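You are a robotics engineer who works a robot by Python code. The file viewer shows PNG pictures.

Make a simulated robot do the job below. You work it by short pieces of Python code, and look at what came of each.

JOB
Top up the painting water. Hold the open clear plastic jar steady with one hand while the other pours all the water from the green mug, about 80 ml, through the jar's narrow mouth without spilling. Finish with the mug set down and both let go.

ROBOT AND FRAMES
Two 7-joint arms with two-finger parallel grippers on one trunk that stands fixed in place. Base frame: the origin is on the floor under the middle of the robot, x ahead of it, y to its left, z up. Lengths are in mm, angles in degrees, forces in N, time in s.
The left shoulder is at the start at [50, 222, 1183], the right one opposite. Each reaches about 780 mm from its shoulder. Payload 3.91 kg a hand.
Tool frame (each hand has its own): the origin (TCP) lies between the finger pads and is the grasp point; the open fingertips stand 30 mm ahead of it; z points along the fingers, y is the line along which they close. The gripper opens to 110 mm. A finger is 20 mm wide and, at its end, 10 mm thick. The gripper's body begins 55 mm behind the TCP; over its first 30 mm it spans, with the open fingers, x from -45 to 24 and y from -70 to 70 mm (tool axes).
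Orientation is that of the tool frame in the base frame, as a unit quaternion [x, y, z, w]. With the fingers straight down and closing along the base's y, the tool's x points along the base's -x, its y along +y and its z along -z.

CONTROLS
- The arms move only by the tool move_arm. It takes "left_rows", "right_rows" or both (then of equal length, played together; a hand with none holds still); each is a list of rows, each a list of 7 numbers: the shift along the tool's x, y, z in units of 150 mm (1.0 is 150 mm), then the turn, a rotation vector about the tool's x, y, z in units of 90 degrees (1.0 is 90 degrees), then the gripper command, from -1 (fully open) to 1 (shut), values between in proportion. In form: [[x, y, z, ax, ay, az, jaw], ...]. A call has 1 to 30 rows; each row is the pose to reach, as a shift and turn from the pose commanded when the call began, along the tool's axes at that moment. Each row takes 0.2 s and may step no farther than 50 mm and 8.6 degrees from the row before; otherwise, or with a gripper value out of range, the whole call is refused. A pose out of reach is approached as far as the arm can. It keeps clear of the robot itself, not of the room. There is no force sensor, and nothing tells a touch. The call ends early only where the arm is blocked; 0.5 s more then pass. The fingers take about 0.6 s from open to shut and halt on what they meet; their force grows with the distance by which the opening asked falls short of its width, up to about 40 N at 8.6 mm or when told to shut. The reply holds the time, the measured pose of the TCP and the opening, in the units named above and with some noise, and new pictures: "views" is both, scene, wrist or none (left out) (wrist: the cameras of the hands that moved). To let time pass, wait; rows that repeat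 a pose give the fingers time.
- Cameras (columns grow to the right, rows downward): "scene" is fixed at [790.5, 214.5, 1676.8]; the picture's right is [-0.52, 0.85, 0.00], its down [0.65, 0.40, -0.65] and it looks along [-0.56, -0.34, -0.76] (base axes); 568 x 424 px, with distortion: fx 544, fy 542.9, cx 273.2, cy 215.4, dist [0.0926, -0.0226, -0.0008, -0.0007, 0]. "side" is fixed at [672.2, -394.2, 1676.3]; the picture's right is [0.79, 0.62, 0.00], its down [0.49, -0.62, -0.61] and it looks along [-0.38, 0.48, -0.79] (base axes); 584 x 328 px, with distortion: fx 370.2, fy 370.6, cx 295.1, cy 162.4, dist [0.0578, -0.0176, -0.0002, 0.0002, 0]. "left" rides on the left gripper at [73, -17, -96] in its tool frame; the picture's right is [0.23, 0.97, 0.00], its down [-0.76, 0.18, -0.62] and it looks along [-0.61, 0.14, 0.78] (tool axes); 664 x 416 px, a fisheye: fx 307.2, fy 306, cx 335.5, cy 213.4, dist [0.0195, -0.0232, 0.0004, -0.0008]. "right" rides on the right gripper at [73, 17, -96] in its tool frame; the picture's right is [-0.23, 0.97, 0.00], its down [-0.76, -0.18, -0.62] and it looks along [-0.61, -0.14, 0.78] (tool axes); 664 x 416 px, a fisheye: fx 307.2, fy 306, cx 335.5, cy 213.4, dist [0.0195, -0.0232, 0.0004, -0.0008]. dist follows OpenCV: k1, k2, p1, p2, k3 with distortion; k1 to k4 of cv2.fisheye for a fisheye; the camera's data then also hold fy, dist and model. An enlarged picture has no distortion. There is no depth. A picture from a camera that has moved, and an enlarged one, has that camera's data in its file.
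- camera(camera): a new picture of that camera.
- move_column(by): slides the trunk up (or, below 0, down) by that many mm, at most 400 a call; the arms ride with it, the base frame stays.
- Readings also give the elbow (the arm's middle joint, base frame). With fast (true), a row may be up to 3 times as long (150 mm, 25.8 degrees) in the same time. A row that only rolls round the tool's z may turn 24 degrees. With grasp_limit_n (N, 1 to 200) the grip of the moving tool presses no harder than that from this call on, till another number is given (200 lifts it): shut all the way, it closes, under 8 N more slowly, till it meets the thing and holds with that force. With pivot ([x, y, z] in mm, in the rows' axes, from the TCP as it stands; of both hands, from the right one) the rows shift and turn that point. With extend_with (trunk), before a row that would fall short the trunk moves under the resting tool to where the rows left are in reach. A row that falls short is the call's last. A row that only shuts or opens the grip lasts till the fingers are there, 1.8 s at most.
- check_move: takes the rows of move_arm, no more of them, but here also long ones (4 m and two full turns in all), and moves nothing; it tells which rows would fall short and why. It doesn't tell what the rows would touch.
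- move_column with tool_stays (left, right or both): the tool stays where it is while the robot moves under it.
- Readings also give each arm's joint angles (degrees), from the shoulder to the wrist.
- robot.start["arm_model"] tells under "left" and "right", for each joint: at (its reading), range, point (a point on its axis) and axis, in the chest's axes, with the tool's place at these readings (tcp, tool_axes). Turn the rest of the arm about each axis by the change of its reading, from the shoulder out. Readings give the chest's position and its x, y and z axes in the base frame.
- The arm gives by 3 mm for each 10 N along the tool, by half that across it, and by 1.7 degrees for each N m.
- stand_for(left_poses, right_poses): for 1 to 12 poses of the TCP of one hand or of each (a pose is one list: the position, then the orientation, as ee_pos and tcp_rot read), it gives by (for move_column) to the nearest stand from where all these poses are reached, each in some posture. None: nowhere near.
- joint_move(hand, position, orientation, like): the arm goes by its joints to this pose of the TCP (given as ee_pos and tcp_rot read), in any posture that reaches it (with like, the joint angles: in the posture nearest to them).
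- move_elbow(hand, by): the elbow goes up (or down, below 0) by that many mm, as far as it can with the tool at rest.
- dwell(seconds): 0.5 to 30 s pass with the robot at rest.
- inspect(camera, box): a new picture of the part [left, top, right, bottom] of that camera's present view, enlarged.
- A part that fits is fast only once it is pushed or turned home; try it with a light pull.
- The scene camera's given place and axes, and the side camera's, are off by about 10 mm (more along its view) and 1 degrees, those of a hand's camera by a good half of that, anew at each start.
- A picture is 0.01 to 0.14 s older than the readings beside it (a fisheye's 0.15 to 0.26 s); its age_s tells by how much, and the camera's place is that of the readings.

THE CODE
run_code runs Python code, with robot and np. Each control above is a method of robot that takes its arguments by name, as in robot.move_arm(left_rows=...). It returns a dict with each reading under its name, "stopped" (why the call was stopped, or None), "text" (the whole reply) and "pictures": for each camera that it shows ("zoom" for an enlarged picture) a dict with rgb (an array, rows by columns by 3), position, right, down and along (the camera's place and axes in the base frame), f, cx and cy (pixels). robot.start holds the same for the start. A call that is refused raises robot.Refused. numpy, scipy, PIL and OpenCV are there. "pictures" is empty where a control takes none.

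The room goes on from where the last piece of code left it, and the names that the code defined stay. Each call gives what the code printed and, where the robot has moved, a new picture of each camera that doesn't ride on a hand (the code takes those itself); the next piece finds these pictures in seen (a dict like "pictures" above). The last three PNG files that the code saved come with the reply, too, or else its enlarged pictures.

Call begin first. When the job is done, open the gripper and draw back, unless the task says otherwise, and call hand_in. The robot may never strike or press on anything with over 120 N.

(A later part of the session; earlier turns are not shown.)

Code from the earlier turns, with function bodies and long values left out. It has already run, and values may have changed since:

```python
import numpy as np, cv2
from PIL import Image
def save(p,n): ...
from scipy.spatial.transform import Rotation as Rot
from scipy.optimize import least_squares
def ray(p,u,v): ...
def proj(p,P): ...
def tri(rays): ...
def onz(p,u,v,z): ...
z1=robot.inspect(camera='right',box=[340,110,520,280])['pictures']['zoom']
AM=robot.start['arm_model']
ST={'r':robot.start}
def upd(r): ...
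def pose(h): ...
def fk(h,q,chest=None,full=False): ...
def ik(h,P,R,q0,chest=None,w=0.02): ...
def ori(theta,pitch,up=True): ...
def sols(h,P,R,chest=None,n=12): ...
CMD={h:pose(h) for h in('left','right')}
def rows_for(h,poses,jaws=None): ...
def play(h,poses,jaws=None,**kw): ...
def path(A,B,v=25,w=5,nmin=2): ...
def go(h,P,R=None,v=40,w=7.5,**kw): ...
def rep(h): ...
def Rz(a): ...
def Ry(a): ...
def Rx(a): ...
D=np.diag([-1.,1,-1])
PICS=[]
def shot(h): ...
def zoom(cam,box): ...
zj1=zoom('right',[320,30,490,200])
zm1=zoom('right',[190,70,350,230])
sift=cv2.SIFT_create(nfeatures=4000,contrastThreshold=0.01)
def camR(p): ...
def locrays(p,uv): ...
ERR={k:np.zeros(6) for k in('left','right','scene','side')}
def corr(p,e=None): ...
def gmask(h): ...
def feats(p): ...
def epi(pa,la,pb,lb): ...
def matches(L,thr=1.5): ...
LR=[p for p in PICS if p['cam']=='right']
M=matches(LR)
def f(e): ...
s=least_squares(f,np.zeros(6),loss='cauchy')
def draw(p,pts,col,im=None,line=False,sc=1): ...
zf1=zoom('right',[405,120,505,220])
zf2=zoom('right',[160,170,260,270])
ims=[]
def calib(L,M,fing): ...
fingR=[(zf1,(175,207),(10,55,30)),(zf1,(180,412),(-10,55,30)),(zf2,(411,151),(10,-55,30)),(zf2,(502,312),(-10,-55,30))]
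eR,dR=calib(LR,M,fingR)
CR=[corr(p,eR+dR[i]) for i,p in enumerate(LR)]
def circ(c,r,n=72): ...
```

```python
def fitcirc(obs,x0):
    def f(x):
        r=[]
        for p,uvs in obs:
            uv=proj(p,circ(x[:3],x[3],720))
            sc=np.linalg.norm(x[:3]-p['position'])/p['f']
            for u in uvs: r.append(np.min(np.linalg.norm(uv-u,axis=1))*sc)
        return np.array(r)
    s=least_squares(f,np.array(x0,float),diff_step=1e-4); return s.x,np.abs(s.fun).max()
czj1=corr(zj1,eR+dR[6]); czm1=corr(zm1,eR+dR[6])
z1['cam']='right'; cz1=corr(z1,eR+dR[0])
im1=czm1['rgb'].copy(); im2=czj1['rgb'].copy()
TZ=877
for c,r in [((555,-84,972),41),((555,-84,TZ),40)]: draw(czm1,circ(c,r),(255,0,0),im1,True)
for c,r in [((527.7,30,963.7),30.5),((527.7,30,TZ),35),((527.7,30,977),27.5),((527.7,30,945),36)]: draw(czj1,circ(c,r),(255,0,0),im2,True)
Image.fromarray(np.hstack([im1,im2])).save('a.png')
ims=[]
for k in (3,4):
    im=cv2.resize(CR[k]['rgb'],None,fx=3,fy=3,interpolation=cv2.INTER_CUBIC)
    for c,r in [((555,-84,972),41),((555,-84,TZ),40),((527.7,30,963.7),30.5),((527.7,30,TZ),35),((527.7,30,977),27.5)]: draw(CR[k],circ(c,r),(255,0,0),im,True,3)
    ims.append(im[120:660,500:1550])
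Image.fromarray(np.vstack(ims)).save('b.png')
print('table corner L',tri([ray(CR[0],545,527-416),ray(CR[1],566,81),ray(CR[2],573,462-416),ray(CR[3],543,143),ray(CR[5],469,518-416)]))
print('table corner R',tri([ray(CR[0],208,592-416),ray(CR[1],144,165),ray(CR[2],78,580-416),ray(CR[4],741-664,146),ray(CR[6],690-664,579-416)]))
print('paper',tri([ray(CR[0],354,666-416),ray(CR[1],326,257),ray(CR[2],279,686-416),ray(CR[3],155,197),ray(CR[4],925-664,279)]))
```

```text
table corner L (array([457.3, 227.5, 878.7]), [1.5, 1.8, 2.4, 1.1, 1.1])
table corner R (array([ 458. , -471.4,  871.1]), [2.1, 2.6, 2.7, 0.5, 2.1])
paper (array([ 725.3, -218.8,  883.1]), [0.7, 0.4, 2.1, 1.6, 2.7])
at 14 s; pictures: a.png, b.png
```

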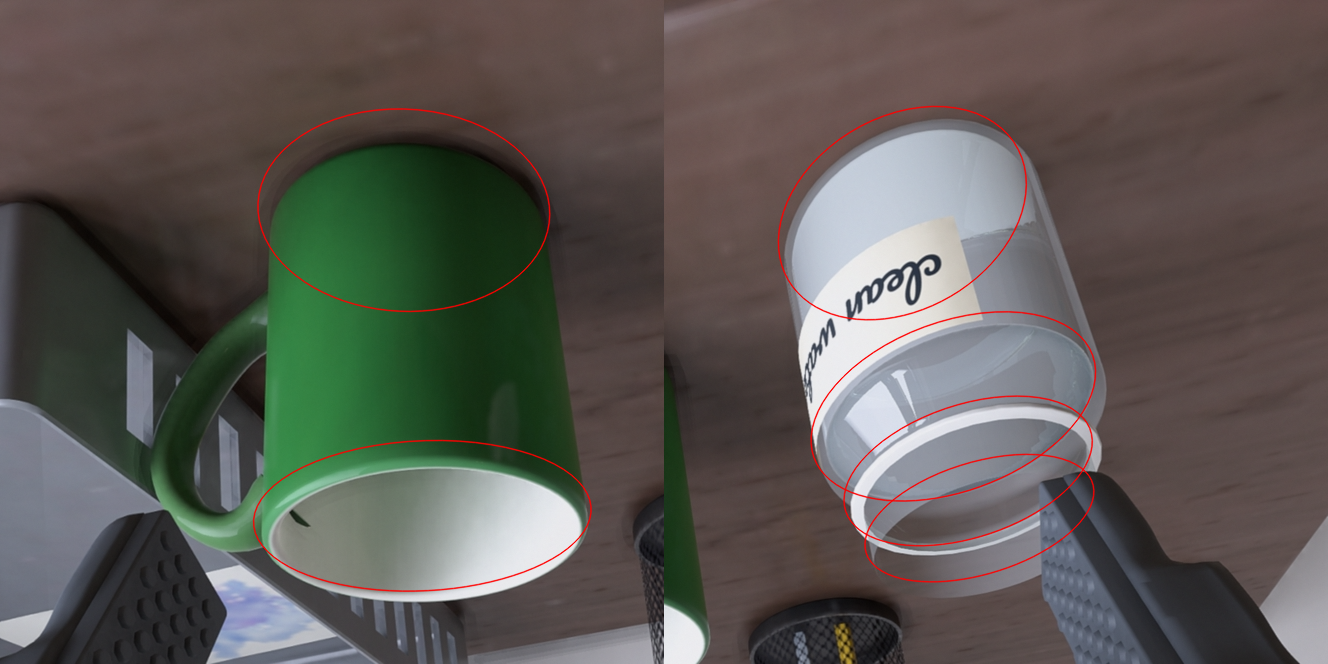

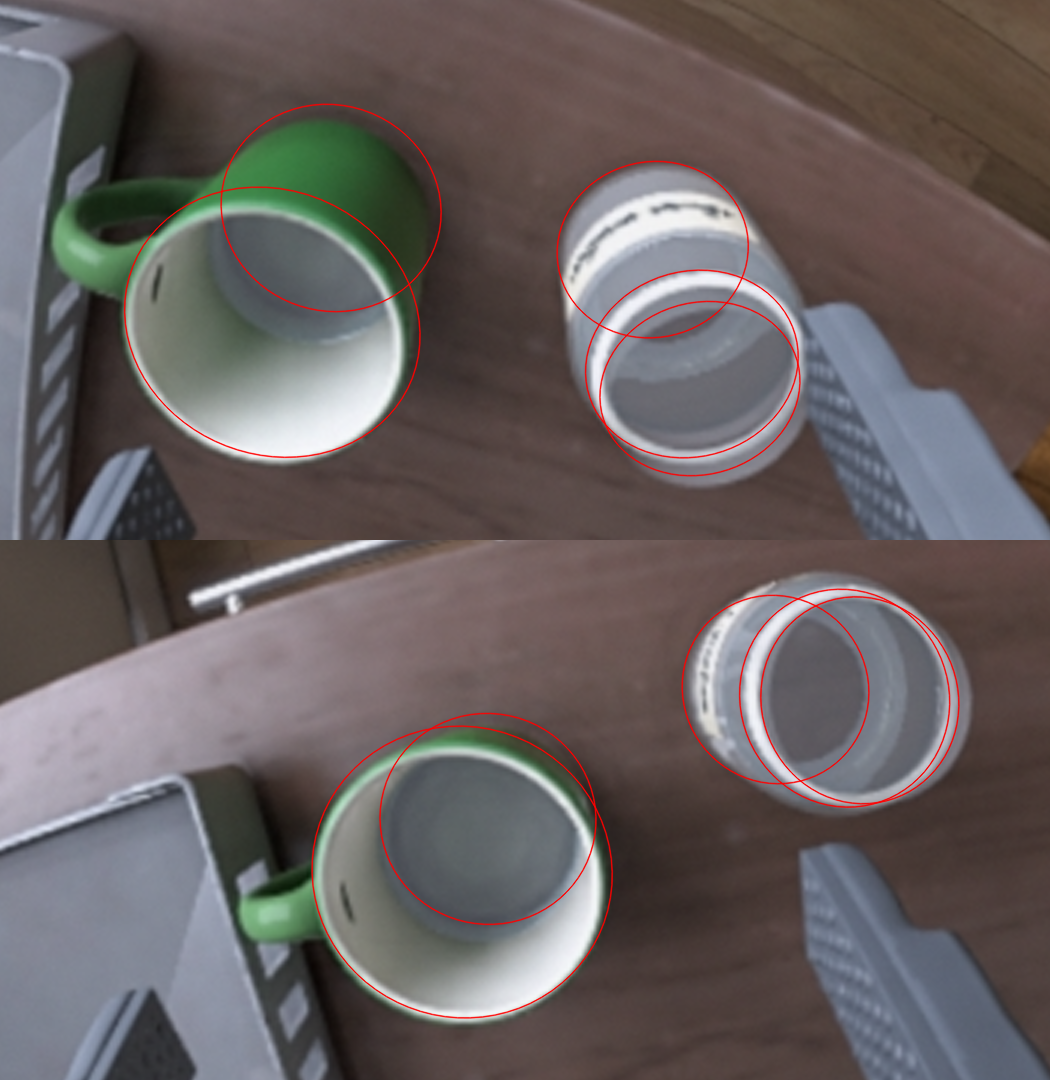

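```python
def c3(pts,dy=0): return [((np.array([u+500,v-dy+120])+0.5)/3-0.5) for u,v in pts]
mug,e=fitcirc([(czm1,np.array([(269,543),(300,497),(410,467),(530,481),(584,530),(520,586),(400,600),(300,579)])),
 (CR[3],c3([(128,315),(160,237),(240,206),(340,235),(404,345),(370,425),(280,462),(170,410)])),
 (CR[4],c3([(318,875),(370,775),(460,747),(560,790),(603,890),(560,985),(465,1020),(360,975)],540))],[555,-84,974,39]);print('mug rim',mug,e)
ring,e=fitcirc([(czj1,np.array([(851,512),(900,440),(1010,405),(1075,413),(1101,450),(935,555),(870,540)])-[664,0]),
 (CR[3],c3([(590,380),(620,305),(700,272),(770,292),(799,350),(690,461)])),(CR[4],c3([(742,697),(840,590),(950,700),(848,806)],540))],[527,30,965,30]);print('ring',ring,e)
im1=czm1['rgb'].copy(); im2=czj1['rgb'].copy()
TZ=881
mods=[(mug[:3],mug[3]),((*mug[:2],mug[2]-2),40.5),((*mug[:2],TZ+4),39)]
modj=[(ring[:3],ring[3]),((*ring[:2],TZ+3),35.5),((*ring[:2],980),27.5),((*ring[:2],950),36)]
for c,r in mods: draw(czm1,circ(c,r),(255,0,0),im1,True)
for c,r in modj: draw(czj1,circ(c,r),(255,0,0),im2,True)
Image.fromarray(np.hstack([im1,im2])).save('a.png')
ims=[]
for k in (3,4):
    im=cv2.resize(CR[k]['rgb'],None,fx=3,fy=3,interpolation=cv2.INTER_CUBIC)
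    for c,r in mods+modj: draw(CR[k],circ(c,r),(255,0,0),im,True,3)
    ims.append(im[120:660,500:1550])
Image.fromarray(np.vstack(ims)).save('b.png')
print('handle outer',tri([ray(CR[3],*c3([(70,250)])[0]),ray(CR[4],*c3([(255,915)],540)[0]),ray(czm1,165,485)]))
print('tray corner top',tri([ray(CR[3],*c3([(66,66)])[0]),ray(CR[4],*c3([(184,778)],540)[0]),ray(czm1,15,402)]))
# table height from triangulated features
pts=[]
for i,j,a,b in M:
    for x,y in zip(a,b):
        P,er=tri([(CR[i]['position'],camR(CR[i])@x),(CR[j]['position'],camR(CR[j])@y)])
        if max(er)<1 and 470<P[0]<720 and -140<P[1]<220: pts.append(P)
pts=np.array(pts); print(len(pts),np.sort(pts[:,2]))
```

```text
mug rim [556.93 -84.39 975.56  38.25] 1.3538510597664806
ring [527.27  30.61 966.26  30.36] 1.1428834031215511
handle outer (array([ 559. , -154.9,  944.2]), [4.7, 1.8, 3.3])
tray corner top (array([ 508.4, -164.5,  943.8]), [0.7, 0.6, 0.3])
115 [ 859.5  868.1  872.   872.4  872.4  873.8  874.8  875.3  875.4  875.4  875.4  875.7  876.   876.2  877.4  877.4  877.4  877.4  877.6  877.9  877.9  878.
  878.   878.2  878.3  878.3  878.3  878.3  878.3  878.5  878.5  878.5  878.6  878.6  878.7  878.9  879.1  879.1  879.1  879.5  879.7  879.8  879.8  879.8
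  879.8  880.2  880.7  880.9  880.9  881.4  882.4  882.5  882.5  882.7  883.   883.8  884.2  885.4  889.7  890.2  894.4  901.7  901.7  902.6  904.5  908.3
  912.7  913.5  916.9  918.   921.6  922.9  923.2  925.2  925.4  926.5  926.5  927.8  929.3  929.3  930.8  931.5  931.5  931.5  931.8  934.5  934.6  934.7
  934.8  938.1  940.   941.9  951.1  951.1  951.1  951.3  951.4  952.1  956.9  957.5  958.1  961.4  962.2  962.5  963.3  964.4  965.3  972.4  974.6  975.2
  976.3  976.4  978.3  982.9 1001.6]
at 14 s; pictures: a.png, b.png
```

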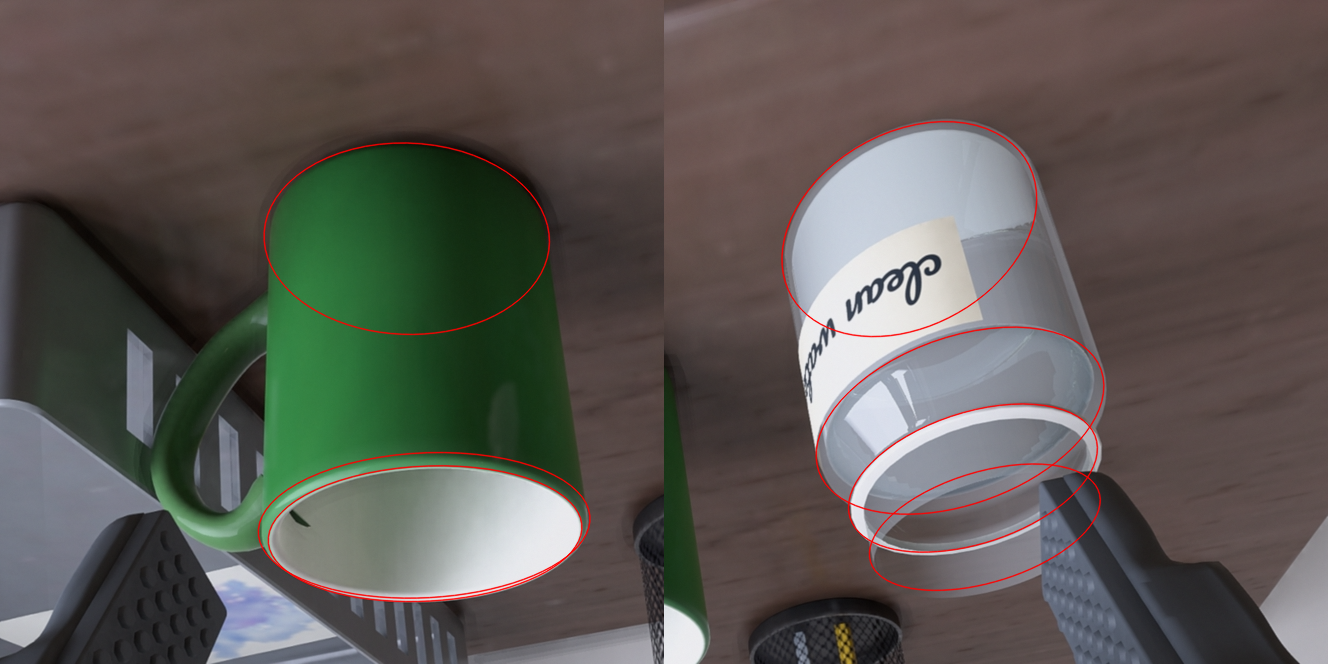

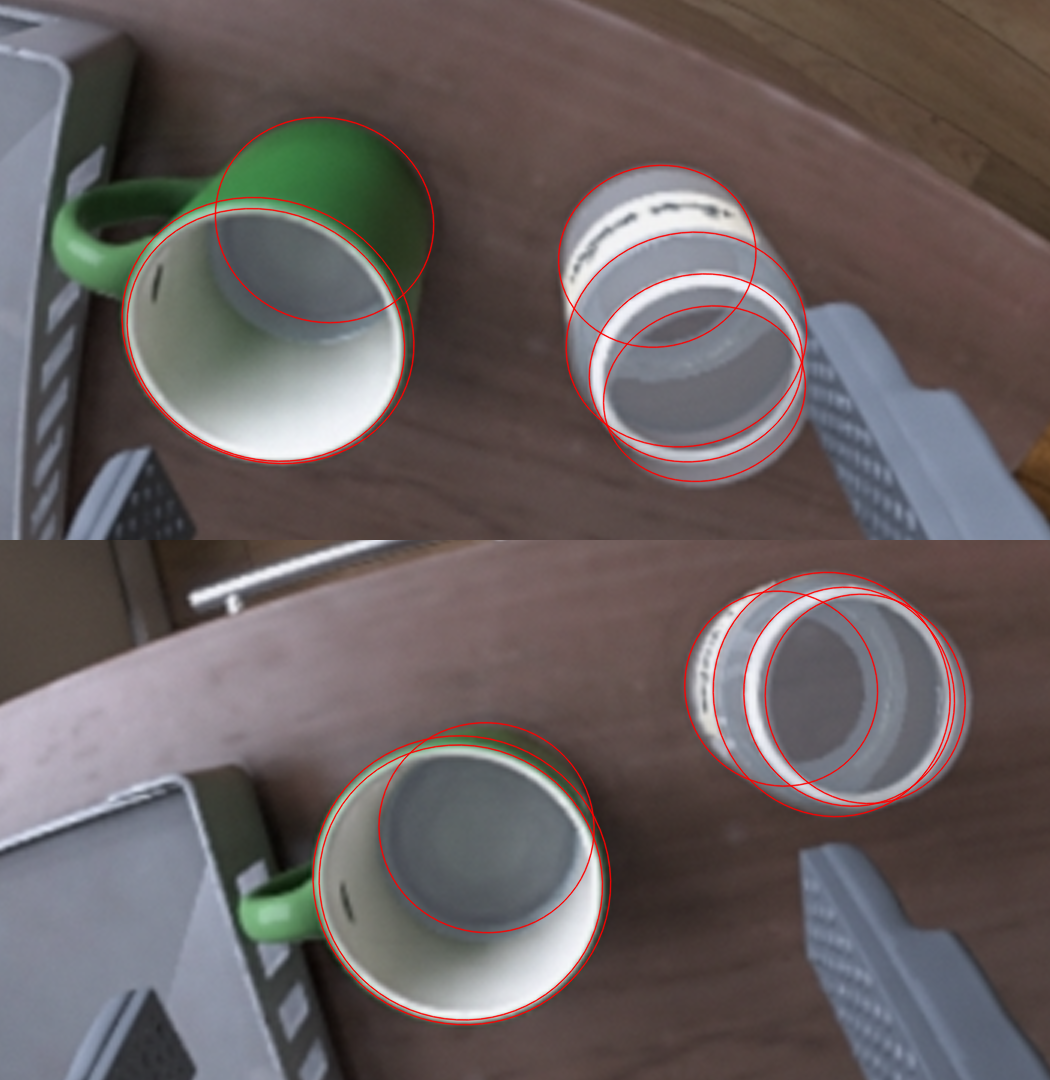

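```python
MUG=np.array([557,-84.4]); JAR=np.array([527.3,30.6]); TZ=879.5; MZ=975.6; JZ=982.
def onplane(p,u,v,P0,n):
    o,d=ray(p,u,v); n=np.array(n,float); return o+d*((np.array(P0)-o)@n)/(d@n)
hn=np.array([np.cos(np.radians(2)),np.sin(np.radians(2)),0])
print('handle outer'); 
for u,v in [(266,294),(215,338),(175,390),(152,465),(170,520),(225,550),(260,547)]: P=onplane(czm1,u,v,[*MUG,900],hn); print(np.array([np.linalg.norm(P[:2]-MUG),P[2]]),end=' ')
print('\nhandle inner')
for u,v in [(265,355),(225,392),(197,450),(198,495),(228,513),(255,488)]: P=onplane(czm1,u,v,[*MUG,900],hn); print(np.array([np.linalg.norm(P[:2]-MUG),P[2]]),end=' ')
print('\nhandle from above',[onz(CR[4],*c3([q],540)[0],955) for q in [(270,897),(275,941),(310,890),(312,938),(240,915)]])
# gripper outline in tool frame from the hand camera
p=CR[6];P,R=p['tcp']
def tool_on(u,v,ax,val):
    X=onplane(p,u,v,P+R[:,ax]*val,R[:,ax]); return R.T@(X-P)
print('rail',[tool_on(u,v,2,-55) for u,v in [(125,308),(515,258),(330,291)]])
print('rail',[tool_on(u,v,0,24) for u,v in [(125,308),(515,258),(330,291),(111,360),(548,332)]])
print('finger outer',[tool_on(u,v,0,10) for u,v in [(450,143),(471,168),(484,169),(505,205),(522,240),(538,243),(552,268)]])
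def mugpose(lip,theta,tilt,pitch,g):
    # g: tcp in the mug frame (approach,left,up from rim centre); lip = pouring point of the rim
    Rm=Rz(theta)@Rx(-tilt); c=np.array(lip)-Rm@np.array([0,38.5,0])
    return c+Rm@g, Rm@ori(0,pitch,True)
def ik_el(h,P,R,q0,ez,chest):
    lo,hi=np.array(AM[h]['range']).T; lo=lo-[0,0,0,0,60,0,60]; hi=hi+[0,0,0,0,60,0,60]
    def f(q):
        p,r,pts=fk(h,q,chest,True)
        return np.r_[p-P,np.degrees(Rot.from_matrix(r@R.T).as_rotvec())*3,0.2*(pts[3][2]-ez)]
    s=least_squares(f,np.clip(q0,lo+1,hi-1),bounds=(lo,hi)); return s.x,np.linalg.norm(s.fun[:6])
np.set_printoptions(precision=0)
pitch=15; g=np.array([-19,0,-38.])
for cz in (1184,1080):
  ch=[0,0,cz]
  for de in (-150,-80,0):
    q=np.array([71.1,16.7,-100.7,91.1,12,-89.8,-72.6]); print('chest',cz,'elbow',de)
    Rm=Rz(-22); q,e=ik_el('right',np.r_[MUG,MZ]+Rm@g,ori(-22,pitch),q,cz+de,ch); print(' grasp',q,round(e))
    for th in (0,20):
      qq=q
      for t in (0,30,60,90,115):
        P,R=mugpose([527,40,1005],th,t,pitch,g); qq,e=ik_el('right',P,R,qq,cz+de,ch)
        if t in(0,60,115): print('  th',th,'t',t,qq,round(e))
np.set_printoptions(precision=1)
```

```text
handle outer
[ 44.23 886.99] [ 60.25 897.54] [ 72.55 911.66] [ 78.94 934.24] [ 72.78 952.61] [ 56.28 965.2 ] [ 46.21 966.6 ] 
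handle inner
[ 44.61 907.68] [ 56.86 916.52] [ 65.16 932.95] [ 64.54 947.  ] [ 55.53 954.54] [ 47.65 948.94] 
handle from above [array([ 550.98, -143.87,  955.  ]), array([ 564.62, -146.6 ,  955.  ]), array([ 551.92, -131.07,  955.  ]), array([ 566.41, -134.87,  955.  ]), array([ 554.05, -155.  ,  955.  ])]
rail [array([ 24.34, -57.51, -55.  ]), array([ 23.37,  54.4 , -55.  ]), array([ 24.24,  10.03, -55.  ])]
rail [array([ 24.  , -58.01, -54.74]), array([ 24.  ,  54.06, -55.49]), array([ 24.  ,   9.96, -54.82]), array([ 24.  , -54.17, -74.04]), array([ 24.  ,  53.7 , -75.85])]
finger outer [array([10.  , 63.53, 29.08]), array([10.  , 65.01,  5.05]), array([10.  , 69.96,  2.7 ]), array([ 10.  ,  68.4 , -21.21]), array([ 10.  ,  66.77, -38.6 ]), array([ 10.  ,  71.37, -41.33]), array([ 10.  ,  71.12, -51.71])]
chest 1184 elbow -150
 grasp [ 59.  16. -91.  93. -14. -99. -80.] 0
  th 0 t 0 [ 59.  16. -91. 104. -16. -88. -89.] 0
  th 0 t 60 [  59.   11.  -86.  102.  -23. -103. -153.] 0
  th 0 t 115 [  60.    4.  -88.   95.  -37. -103. -208.] 0
  th 20 t 0 [ 56.  28. -85. 108. -15. -60. -97.] 0
  th 20 t 60 [  57.   23.  -82.  109.  -22.  -77. -157.] 0
  th 20 t 115 [  59.   17.  -87.  106.  -36.  -81. -206.] 0
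chest 1184 elbow -80
 grasp [  76.   13. -111.   93.    5. -100.  -63.] 0
  th 0 t 0 [  75.   14. -108.  104.   -4.  -91.  -73.] 0
  th 0 t 60 [  75.    9. -102.  102.   -6. -107. -137.] 0
  th 0 t 115 [  75.    2. -104.   95.  -18. -111. -193.] 0
  th 20 t 0 [  74.   27. -105.  108.  -12.  -63.  -79.] 0
  th 20 t 60 [  74.   23. -101.  109.  -14.  -82. -141.] 0
  th 20 t 115 [  75.   16. -104.  106.  -26.  -89. -192.] 0
chest 1184 elbow 0
 grasp [  93.    2. -133.   93.   26.  -95.  -43.] 0
  th 0 t 0 [  92.    5. -126.  104.   11.  -90.  -53.] 0
  th 0 t 60 [  92.    3. -119.  102.   13. -106. -118.] 0
  th 0 t 115 [  92.   -5. -121.   95.    6. -113. -173.] 0
  th 20 t 0 [  92.   18. -127.  108.   -7.  -67.  -58.] 0
  th 20 t 60 [  92.   17. -120.  109.   -3.  -84. -123.] 0
  th 20 t 115 [  92.    9. -122.  106.  -12.  -96. -174.] 0
chest 1080 elbow -150
 grasp [  58.   15.  -73.  103.  -17. -104. -100.] 0
  th 0 t 0 [  58.   13.  -72.  112.  -12.  -94. -109.] 0
  th 0 t 60 [  58.    6.  -68.  108.  -26. -105. -175.] 0
  th 0 t 115 [  58.   -0.  -70.  102.  -41. -100. -229.] 0
  th 20 t 0 [  56.   25.  -66.  116.    0.  -68. -118.] 0
  th 20 t 60 [  57.   19.  -64.  116.  -12.  -82. -177.] 0
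  th 20 t 115 [  58.   13.  -68.  113.  -28.  -80. -227.] 0
chest 1080 elbow -80
 grasp [  74.   18.  -90.  103.    0. -107.  -84.] 0
  th 0 t 0 [ 74.  16. -87. 112.  -0. -96. -93.] 0
  th 0 t 60 [  74.   10.  -82.  108.   -9. -110. -159.] 0
  th 0 t 115 [  74.    3.  -84.  102.  -24. -109. -215.] 0
  th 20 t 0 [  72.   29.  -84.  116.    3.  -67. -101.] 0
  th 20 t 60 [  73.   23.  -80.  116.   -4.  -84. -161.] 0
  th 20 t 115 [  74.   17.  -83.  113.  -20.  -87. -212.] 0
chest 1080 elbow 0
 grasp [  91.   15. -109.  103.   18. -104.  -66.] 0
  th 0 t 0 [  91.   15. -103.  112.   12.  -94.  -76.] 0
  th 0 t 60 [  90.   10.  -97.  108.    9. -110. -140.] 0
  th 0 t 115 [  91.    3.  -99.  102.   -4. -113. -197.] 0
  th 20 t 0 [  91.   28. -104.  116.    6.  -66.  -83.] 0
  th 20 t 60 [  91.   24.  -98.  116.    4.  -84. -145.] 0
  th 20 t 115 [  91.   17.  -99.  113.   -9.  -91. -196.] 0
at 14 s; pictures: none, as the robot has not moved
```

```python
go('right',[480,-84,1080],Rz(-50)@D)
go('right',[557,-84.4,1045],Rz(-105)@D)
robot.dwell(seconds=0.5)
p=shot('right'); c=corr(p)
im=cv2.resize(c['rgb'],None,fx=2,fy=2,interpolation=cv2.INTER_CUBIC)
for cc,r in [((*MUG,MZ),38.25),((*JAR,966.3),30.4),((*JAR,JZ),27.5)]: draw(c,circ(cc,r),(255,0,0),im,True,2)
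Image.fromarray(im).save('a.png')
```

```text
right t 17.0 p [ 479.3  -83.3 1079.3] err [-0.7  0.7 -0.7] [-0.2 -0.3 -0.2] q [ 109.    23.4 -100.8   85.   -72.7   88.6  -70. ] elb [316.6, -323.7, 1272.3] w 110.0 chest 1183.1
right t 19.6 p [ 557.7  -84.8 1045.5] err [ 0.7 -0.4  0.5] [0.  0.2 0. ] q [ 104.3   12.9 -107.1   59.4  -70.8   85.7  -31.3] elb [337.4, -270.3, 1250.0] w 110.0 chest 1183.5
at 20 s; pictures: scene, side, a.png
```

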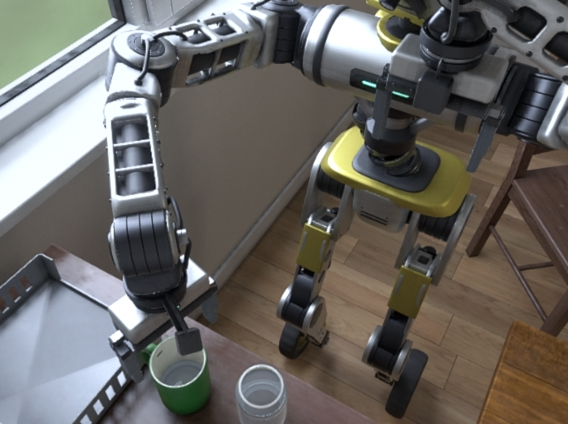

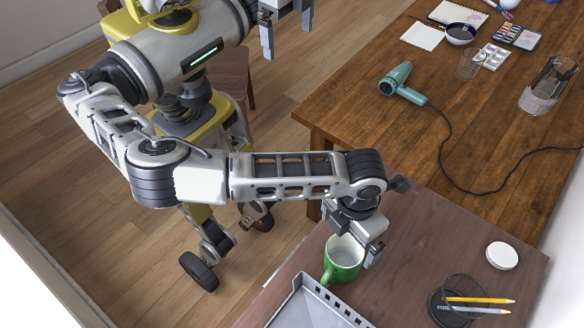

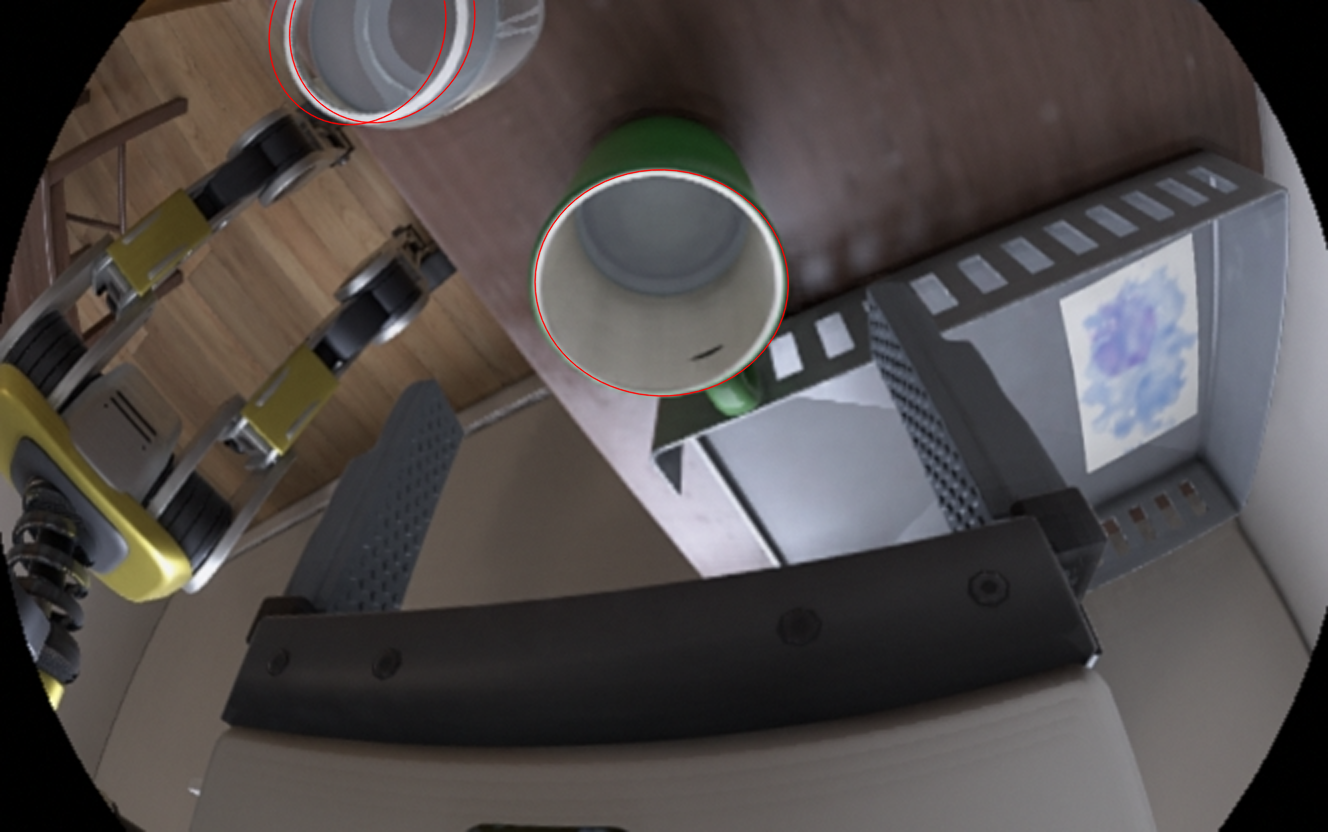

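```python
go('right',[557,-84.4,963],v=25)
def jaw(h,val,n=2,**kw):
    r=play(h,[CMD[h]]*n,[val]*n,**kw); rep(h); return r
def jw(w): return 1-2*w/110
p=shot('right')
jaw('right',jw(88)); jaw('right',1,n=3,grasp_limit_n=30)
robot.dwell(seconds=0.5)
p2=shot('right'); rep('right')
Image.fromarray(np.vstack([p['rgb'],p2['rgb']])).save('a.png')
```

```text
right t 21.6 p [556.2 -85.  963.8] err [-0.8 -0.6  0.8] [-0.  0.  0.] q [  96.5   12.8 -109.6   60.3  -75.1   77.7  -30.3] elb [341.4, -270.8, 1210.3] w 110.0 chest 1183.5
right t 22.3 p [556.2 -85.  963.7] err [-0.8 -0.6  0.7] [-0.  0.  0.] q [  96.5   12.8 -109.6   60.4  -75.1   77.7  -30.3] elb [341.4, -270.8, 1210.3] w 88.0 chest 1183.5
right t 23.5 p [557.8 -84.8 965.3] err [ 0.8 -0.4  2.3] [0.  0.2 0. ] q [  96.5   12.8 -109.5   60.1  -75.    77.8  -30.5] elb [341.4, -270.8, 1210.3] w 79.5 chest 1183.5
right t 23.5 p [557.8 -84.8 965.3] err [ 0.8 -0.4  2.3] [0.  0.2 0. ] q [  96.5   12.8 -109.5   60.1  -75.    77.8  -30.5] elb [341.4, -270.8, 1210.3] w 79.5 chest 1183.5
at 24 s; pictures: scene, side, a.png
```

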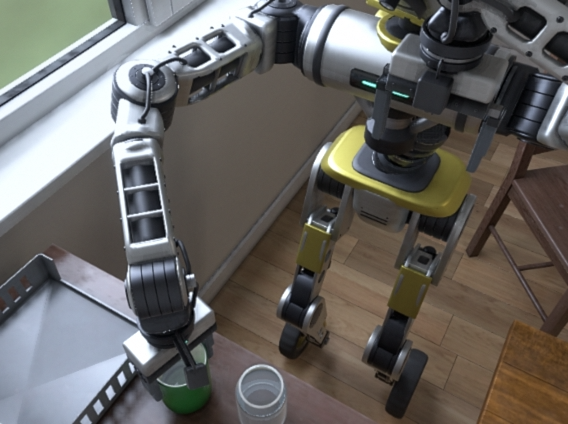

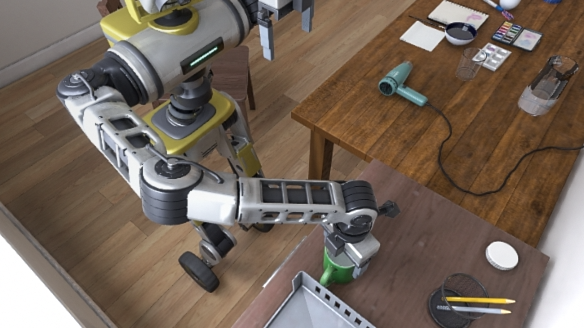

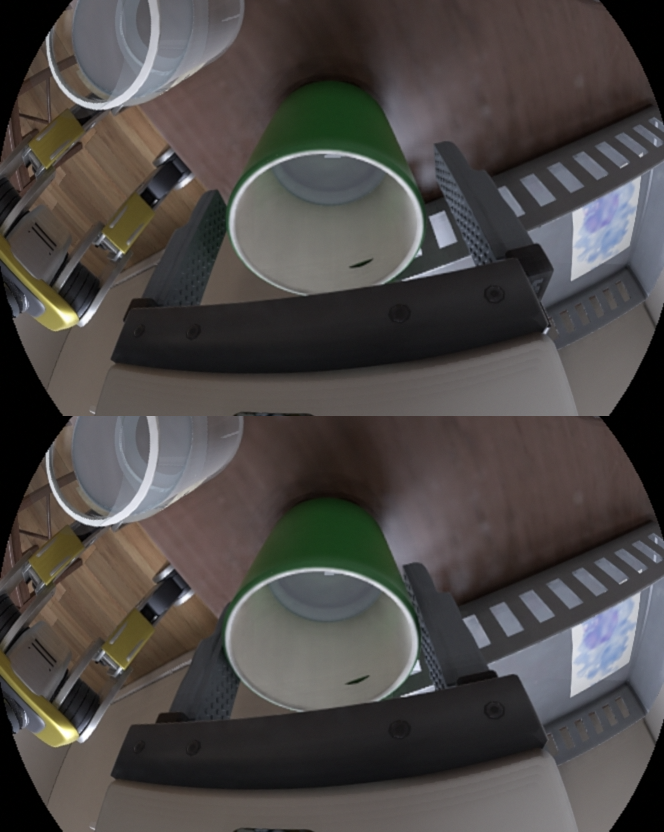

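```python
def dwell(s): return upd(robot.dwell(seconds=s))
go('right',[557,-83,973],v=6)
go('right',[557,-83,973],Rz(-75)@D,w=5)
p=shot('right')
go('right',[557,-83.5,963],v=4)
dwell(0.5); rep('right')
p2=shot('right')
Image.fromarray(np.vstack([p['rgb'],p2['rgb']])).save('a.png')
```

```text
right t 25.0 p [557.5 -84.1 974.3] err [ 0.5 -1.1  1.3] [ 0.2 -0.   0. ] q [  97.4   12.8 -109.1   60.4  -74.7   78.7  -30.2] elb [342.9, -270.4, 1215.3] w 79.5 chest 1183.5
right t 27.4 p [557.9 -84.3 974.5] err [ 0.9 -1.3  1.5] [ 0.  -0.2 -0. ] q [  96.4   13.1 -107.    60.6  -76.9   79.6  -59.6] elb [343.2, -271.3, 1211.0] w 79.5 chest 1183.5
right t 28.5 p [557.7 -84.5 964. ] err [ 0.7 -1.   1. ] [ 0.  -0.  -0.2] q [  95.4   13.2 -107.3   60.5  -77.3   78.8  -59.6] elb [342.1, -270.9, 1204.3] w 79.5 chest 1183.5
right t 29.0 p [557.7 -84.4 964. ] err [ 0.7 -0.9  1. ] [ 0.  -0.  -0.2] q [  95.4   13.2 -107.3   60.4  -77.3   78.8  -59.7] elb [340.6, -272.3, 1205.3] w 79.5 chest 1183.5
at 29 s; pictures: scene, side, a.png
```

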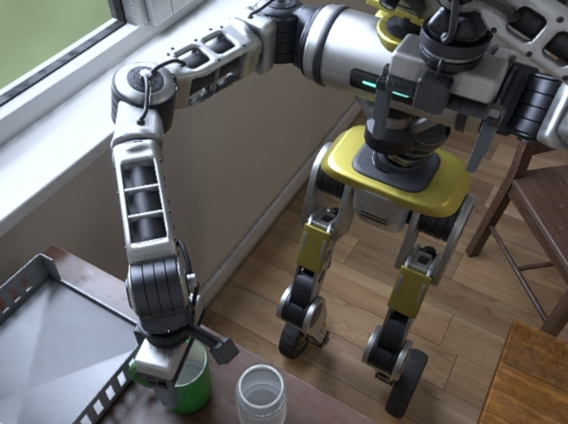

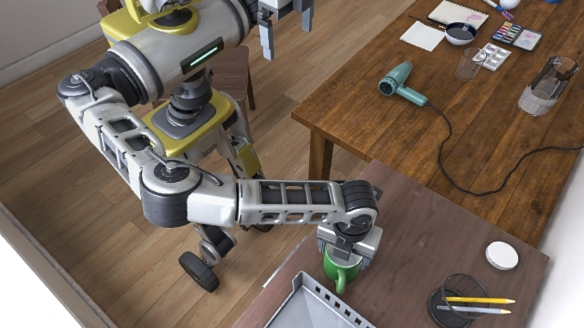

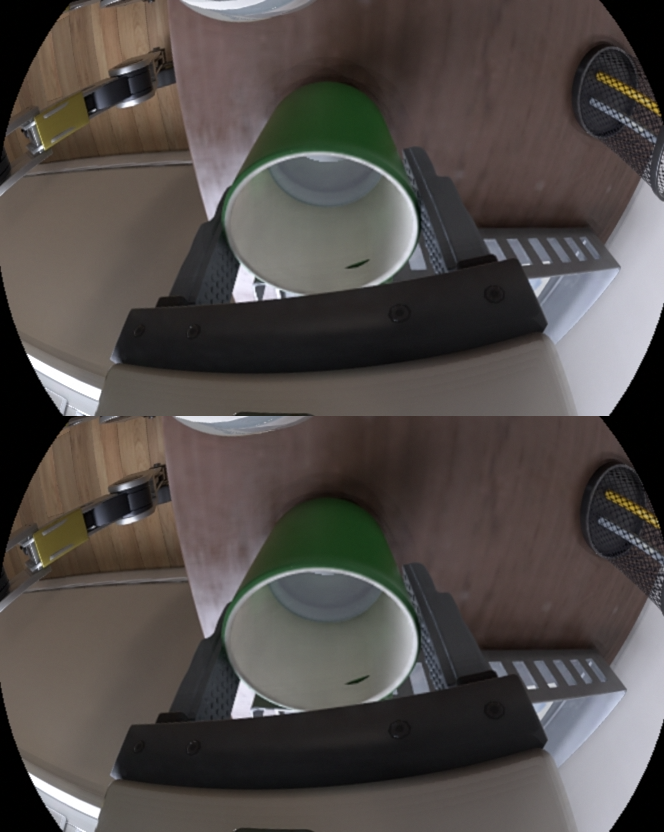

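```python
jaw('right',jw(90)); jaw('right',-1)
go('right',[557,-84,1050],v=25); dwell(0.5)
def over(p,mods,sc=2):
    c=corr(p); im=cv2.resize(c['rgb'],None,fx=sc,fy=sc,interpolation=cv2.INTER_CUBIC)
    for cc,r in mods: draw(c,circ(cc,r),(255,0,0),im,True,sc)
    return im
p=shot('right'); Image.fromarray(over(p,[((*MUG,MZ),38.25),((*JAR,966.3),30.4),((*JAR,JZ),27.5)])).save('a.png')
go('right',[440,-170,1120],Rz(-75)@D)
np.set_printoptions(precision=0)
pitch=15; g=np.array([-15,0,-38.])
for cz in (1184,1240):
  ch=[0,0,cz]
  for de in (-150,-200,-240):
    q=np.array([59,16,-91,93,160,99,100]); print('chest',cz,'elbow',de)
    q,e=ik_el('right',np.array([440,-84,965]),ori(0,pitch),q,cz+de,ch); print(' pre',q,round(e))
    q,e=ik_el('right',np.r_[MUG,MZ]+g,ori(0,pitch),q,cz+de,ch); print(' grasp',q,round(e),fk('right',q,ch,True)[2][3])
    for th in (15,):
      qq=q
      for t in (0,30,60,90,115):
        P,R=mugpose([527,20,1005],th,t,pitch,g); qq,e=ik_el('right',P,R,qq,cz+de,ch)
        if t in(0,60,115): print('  th',th,'t',t,qq,round(e))
np.set_printoptions(precision=1)
```

```text
right t 29.8 p [556.4 -83.6 962.8] err [-0.6 -0.1 -0.2] [ 0.  -0.  -0.2] q [  95.3   13.1 -107.3   60.4  -77.4   78.7  -59.6] elb [340.6, -272.3, 1205.3] w 90.5 chest 1183.5
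right t 30.6 p [556.5 -83.7 962.8] err [-0.5 -0.2 -0.2] [ 0.  -0.  -0.2] q [  95.3   13.1 -107.3   60.4  -77.4   78.7  -59.6] elb [340.6, -272.3, 1205.3] w 110.1 chest 1183.5
right t 32.2 p [ 558.   -82.8 1050.5] err [1.  1.2 0.5] [ 0.  -0.  -0.2] q [ 103.    13.  -103.4   59.1  -73.9   87.8  -60.6] elb [340.2, -267.8, 1245.6] w 110.1 chest 1183.5
right t 34.6 p [ 439.1 -169.4 1121.2] err [-0.9  0.6  1.2] [ 0.  -0.  -0.2] q [ 117.3   40.1 -102.    98.5  -68.9   92.9  -48.1] elb [267.8, -398.1, 1291.1] w 110.1 chest 1183.1
chest 1184 elbow -150
 pre [ 55.  34. -94. 126. 157.  93.  92.] 0
 grasp [ 56.  30. -88. 104. 161.  74.  93.] 0 [ 271. -355. 1034.]
  th 15 t 0 [ 56.  29. -85. 109. 164.  65.  84.] 0
  th 15 t 60 [ 57.  24. -83. 110. 158.  82.  24.] 0
  th 15 t 115 [ 59.  18. -87. 106. 143.  86. -26.] 0
chest 1184 elbow -200
 pre [ 39.  33. -78. 126. 151.  87.  80.] 0
 grasp [ 41.  28. -70. 104. 155.  69.  81.] 0 [ 234. -345.  984.]
  th 15 t 0 [ 42.  26. -69. 109. 162.  61.  70.] 0
  th 15 t 60 [ 44.  21. -68. 110. 151.  76.  12.] 0
  th 15 t 115 [ 46.  15. -73. 106. 136.  77. -36.] 0
chest 1184 elbow -240
 pre [ 25.  29. -64. 126. 146.  81.  69.] 0
 grasp [ 29.  22. -55. 104. 151.  63.  68.] 0 [ 198. -320.  944.]
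  th 15 t 0 [ 30.  20. -55. 109. 160.  57.  57.] 0
  th 15 t 60 [ 33.  15. -56. 110. 146.  70.   1.] 0
  th 15 t 115 [ 34.  10. -61. 106. 129.  68. -45.] 0
chest 1240 elbow -150
 pre [  56.   32. -105.  118.  154.   92.  104.] 0
 grasp [ 57.  27. -99.  96. 157.  73. 105.] 0 [ 278. -342. 1090.]
  th 15 t 0 [ 57.  27. -95. 102. 157.  63.  97.] 0
  th 15 t 60 [ 58.  23. -93. 104. 154.  81.  35.] 0
  th 15 t 115 [ 59.  17. -96. 100. 141.  87. -15.] 0
chest 1240 elbow -200
 pre [ 39.  33. -87. 118. 146.  84.  91.] 0
 grasp [ 42.  27. -79.  96. 150.  66.  92.] 0 [ 237. -341. 1040.]
  th 15 t 0 [ 43.  26. -78. 102. 154.  57.  83.] 0
  th 15 t 60 [ 44.  22. -77. 104. 147.  74.  23.] 0
  th 15 t 115 [ 46.  16. -81. 100. 132.  78. -25.] 0
chest 1240 elbow -240
 pre [ 24.  31. -70. 118. 140.  76.  80.] 0
 grasp [ 29.  23. -62.  96. 144.  59.  80.] 0 [ 196. -323. 1000.]
  th 15 t 0 [ 30.  22. -62. 102. 152.  51.  69.] 0
  th 15 t 60 [ 32.  18. -63. 104. 141.  67.  13.] 0
  th 15 t 115 [ 34.  13. -68. 100. 124.  68. -33.] 0
at 35 s; pictures: scene, side, a.png
```

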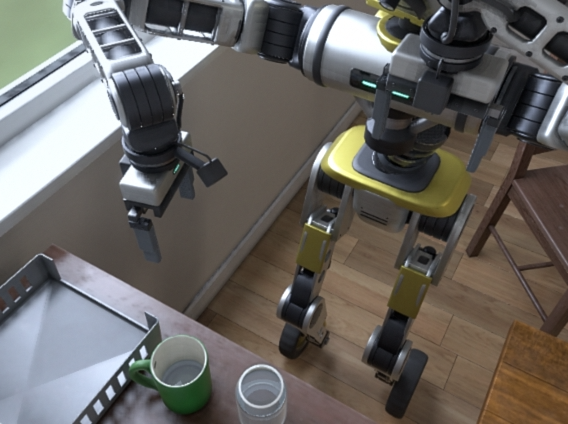

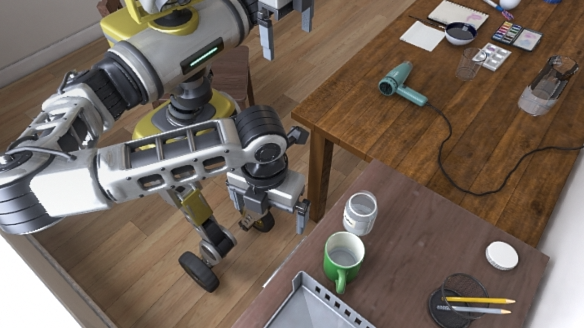

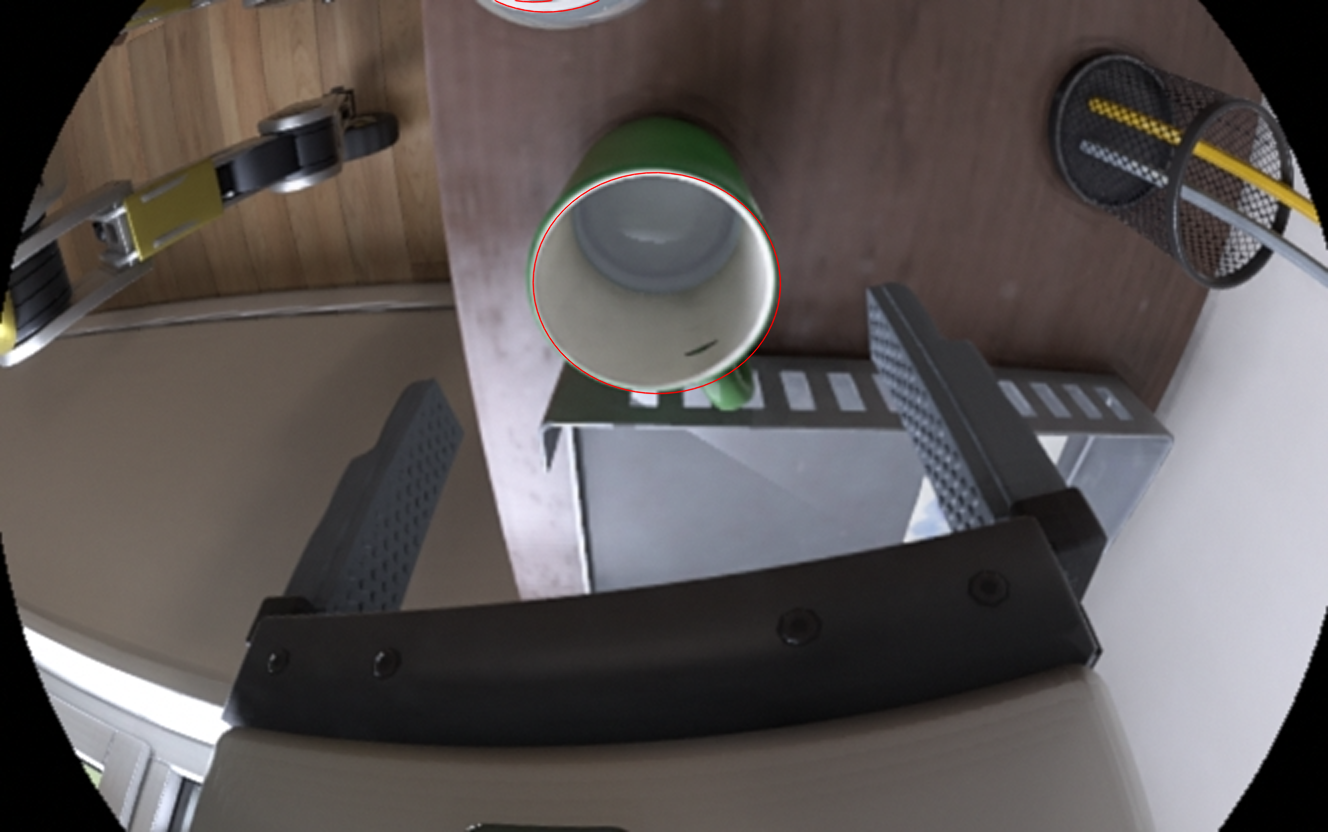

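```python
sc=seen['scene']; sd=seen['side']
print('wall foot',[onz(sc,u,v,0) for u,v in [(200,318),(300,190),(355,120)]])
print('sill edge by height',[(z,onz(sc,60,180,z),onz(sc,200,65,z)) for z in (900,950,1000,1050)])
print('sill side',[(z,onz(sd,0,207,z),onz(sd,100,322,z)) for z in (900,950,1000,1050)])
q0=np.array(ST['r']['right_joint angles'])
for Pt in ([440,-120,1100],[480,-120,1120]):
    q1,e=ik_el('right',np.array(Pt,float),ori(0,15),np.array([39,33,-78,126,151,87,80]),1184-170,[0,0,1184]); print(q1,e)
    for s in np.linspace(0,1,9):
        P,R,pts=fk('right',q0+s*(q1-q0),None,True); print(s,P,'wrist',pts[5],'elbow',pts[3])
```

```text
wall foot [array([  98. , -510.5,   -0. ]), array([-618.3, -518.5,    0. ]), array([-1153. ,  -523.2,     0. ])]
sill edge by height [(900, array([ 362.7, -540.3,  900. ]), array([ -98.5, -541.9,  900. ])), (950, array([ 390.2, -491.7,  950. ]), array([ -41.2, -493.2,  950. ])), (1000, array([ 417.7, -443.1, 1000. ]), array([  16. , -444.5, 1000. ])), (1050, array([ 445.3, -394.5, 1050. ]), array([  73.2, -395.8, 1050. ]))]
sill side [(900, array([-160.9, -460.5,  900. ]), array([ 247.2, -470.7,  900. ])), (950, array([-107.2, -456.2,  950. ]), array([ 274.6, -465.7,  950. ])), (1000, array([ -53.6, -452. , 1000. ]), array([ 301.9, -460.8, 1000. ])), (1050, array([   0.1, -447.7, 1050. ]), array([ 329.3, -455.9, 1050. ]))]
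[ 46.   34.  -56.9 141.1 171.9  98.1  61.6] 1.2699274981524133e-12
0.0 [ 439.4 -168.6 1121.6] wrist [ 438.8 -168.4 1311.6] elbow [ 265.8 -398.4 1289.6]
0.125 [ 321.7 -101.9 1118.8] wrist [ 425.2 -145.  1272.2] elbow [ 281.5 -394.9 1257.6]
0.25 [ 231.4  -77.7 1181.5] wrist [ 405.9 -126.6 1238.6] elbow [ 292.2 -391.5 1223.2]
0.375 [ 203.5  -92.9 1270.9] wrist [ 382.8 -113.5 1211.3] elbow [ 297.7 -388.3 1187.3]
0.5 [ 243.5 -129.4 1340. ] wrist [ 357.6 -105.6 1189.9] elbow [ 297.7 -385.2 1150.6]
0.625 [ 326.8 -163.4 1353.7] wrist [ 331.6 -102.6 1173.8] elbow [ 292.  -382.2 1113.9]
0.75 [ 411.4 -175.4 1303.2] wrist [ 305.9 -104.3 1162.1] elbow [ 280.8 -379.4 1078.2]
0.875 [ 457.  -158.3 1206.6] wrist [ 280.9 -110.1 1153.9] elbow [ 264.1 -376.6 1044.3]
1.0 [ 440.4 -119.4 1099.1] wrist [ 256.9 -119.4 1148.3] elbow [ 242.3 -374.1 1013.1]
[ 47.3  30.4 -49.8 133.7 176.2  93.6  55.8] 4.989214612763576e-13
0.0 [ 439.4 -168.6 1121.6] wrist [ 438.8 -168.4 1311.6] elbow [ 265.8 -398.4 1289.6]
0.125 [ 325.3  -96.1 1125.6] wrist [ 427.  -143.9 1278.8] elbow [ 282.5 -392.9 1258.9]
0.25 [ 238.4  -68.4 1194.4] wrist [ 410.9 -124.7 1250.9] elbow [ 294.5 -387.7 1225.6]
0.375 [ 214.   -84.1 1288.7] wrist [ 392.1 -111.1 1228.2] elbow [ 301.5 -382.5 1190.3]
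0.5 [ 258.1 -124.7 1360.6] wrist [ 372.1 -102.9 1210.2] elbow [ 303.  -377.5 1153.8]
0.625 [ 346.4 -164.2 1375. ] wrist [ 352.  -100.2 1196.2] elbow [ 299.  -372.6 1116.9]
0.75 [ 437.2 -180.2 1323.5] wrist [ 332.7 -102.4 1185.2] elbow [ 289.3 -367.9 1080.6]
0.875 [ 489.5 -163.2 1226. ] wrist [ 314.4 -109.  1176.2] elbow [ 274.  -363.3 1045.7]
1.0 [ 480.4 -119.4 1119.1] wrist [ 296.9 -119.4 1168.3] elbow [ 253.4 -358.9 1013.1]
at 35 s; pictures: none, as the robot has not moved
```

```python
qL0=np.array(ST['r']['left_joint angles'])
ch=[0,0,1184]
for th in (-80,-90):
  for de in (-60,-120):
    q=np.array([64,37,-89,82,137,-22,107])
    for P in ([527,200,1050],[527,130,955],[527,40,922]):
        q,e=ik_el('left',np.array(P,float),ori(th,20),q,1184+de,ch); print(th,de,P,q,round(e),fk('left',q,ch,True)[2][3])
qL1,e=ik_el('left',np.array([500,200,1090.]),ori(-85,45),np.array([64,37,-89,82,137,-22,107]),1184-10,ch); print(qL1,e)
for s in np.linspace(0,1,7):
    P,R,pts=fk('left',qL0+s*(qL1-qL0),None,True); print(round(s,2),P,'wrist',pts[5],'elbow',pts[3])
```

```text
-80 -60 [527, 200, 1050] [ 68.4  56.5 -70.5  79.2 145.8 -60.8 100.5] 0 [ 219.9  459.9 1124. ]
-80 -60 [527, 130, 955] [ 74.5  47.7 -97.5  77.3 165.5 -45.3  80.2] 0 [ 256.5  429.  1124. ]
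-80 -60 [527, 40, 922] [  77.9   34.6 -109.8   75.5  182.   -34.1   69. ] 0 [ 298.6  375.9 1124. ]
-80 -120 [527, 200, 1050] [ 50.2  48.6 -39.1  79.2 124.7 -70.7 111.4] 0 [ 218.5  437.2 1064. ]
-80 -120 [527, 130, 955] [ 55.   45.7 -65.8  77.3 137.6 -52.   96.5] 0 [ 235.6  422.6 1064. ]
-80 -120 [527, 40, 922] [ 60.9  36.  -81.3  75.5 144.7 -38.3  92.4] 0 [ 272.1  381.1 1064. ]
-90 -60 [527, 200, 1050] [ 71.1  50.5 -71.5  68.5 147.1 -74.5  94.7] 0 [ 245.   439.9 1124. ]
-90 -60 [527, 130, 955] [ 75.9  42.1 -98.9  66.5 165.9 -59.8  76.7] 0 [ 276.3  407.1 1124. ]
-90 -60 [527, 40, 922] [  78.6   29.6 -111.4   64.7  179.8  -49.2   69. ] 0 [ 311.3  353.  1124. ]
-90 -120 [527, 200, 1050] [ 54.4  42.3 -37.9  68.5 124.1 -84.7 105.3] 0 [ 245.   413.5 1064. ]
-90 -120 [527, 130, 955] [ 57.9  40.2 -65.5  66.5 138.3 -66.4  90.7] 0 [ 256.9  400.5 1064. ]
-90 -120 [527, 40, 922] [ 62.3  31.  -80.1  64.7 145.9 -53.5  86.8] 0 [ 286.6  358.7 1064. ]
[ 85.3  55.9 -75.6  86.5 123.7 -74.2 123. ] 1.5008582973318796e-11
0.0 [ 258.1  108.1 1249.9] wrist [ 258.3  108.3 1439.9] elbow [ 257.9  376.3 1332.7]
0.17 [ 293.6  100.6 1241.3] wrist [ 312.6  135.4 1427.1] elbow [ 264.8  391.8 1303.3]
0.33 [ 334.7  100.5 1227.9] wrist [ 363.9  167.4 1403.4] elbow [ 267.   406.7 1274.1]
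0.5 [ 379.4  109.5 1207.3] wrist [ 409.4  203.9 1369.4] elbow [ 264.6  420.8 1245.7]
0.67 [ 424.5  128.7 1177.5] wrist [ 446.6  244.3 1326.7] elbow [ 257.8  434.2 1218.9]
0.83 [ 466.3  159.  1137.9] wrist [ 473.6  288.  1277.2] elbow [ 247.1  446.8 1194.5]
1.0 [ 500.4  200.6 1089.1] wrist [ 488.6  334.4 1223.5] elbow [ 232.9  458.6 1173.1]
at 35 s; pictures: none, as the robot has not moved
```

```python
def jmove(h,P,R,like=None):
    kw={} if like is None else {'like':[float(x) for x in like]}
    r=upd(robot.joint_move(hand=h,position=[float(x) for x in P],orientation=[float(x) for x in Rot.from_matrix(R).as_quat()],**kw))
    CMD[h]=(np.array(P,float),R); print(r['stopped']); rep(h); return r
ims=[]
go('left',[420,90,1170],D); dwell(0.5); ims.append(shot('left')['rgb'])
go('left',[500,90,1110],Rz(40)@D); dwell(0.5); ims.append(shot('left')['rgb'])
go('left',[510,130,1080],ori(-85,70)); dwell(0.5); ims.append(shot('left')['rgb'])
go('left',[510,190,1070],ori(-85,45)); dwell(0.5); ims.append(shot('left')['rgb'])
Image.fromarray(np.vstack([np.hstack(ims[:2]),np.hstack(ims[2:])])).save('a.png')
```

```text
left t 36.3 p [ 419.3   88.7 1170.7] err [-0.7 -1.3  0.7] [0.  0.1 0. ] q [ 115.    27.8  -89.2   93.3  113.2 -100.9   67.8] elb [297.5, 342.6, 1296.0] w 110.1 chest 1181.5
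left t 38.8 p [ 498.7   91.8 1109.1] err [-1.3  1.8 -0.9] [-0.2  0.2 -0. ] q [109.1  21.9 -97.5  77.3 107.4 -93.6  94.9] elb [316.9, 312.1, 1274.3] w 110.1 chest 1183.7
left t 41.9 p [ 509.   129.6 1078.9] err [-1.  -0.4 -1.1] [ 0.   0.1 -0.1] q [104.4  37.7 -97.4  84.3 113.9 -77.2 139.9] elb [290.3, 388.4, 1241.7] w 110.1 chest 1182.8
left t 43.9 p [ 509.2  189.1 1069.5] err [-0.8 -0.9 -0.5] [-0.2  0.1 -0.2] q [ 91.   54.1 -88.   84.5 128.9 -68.2 118.5] elb [240.5, 452.0, 1189.9] w 110.1 chest 1184.8
at 44 s; pictures: scene, side, a.png
```

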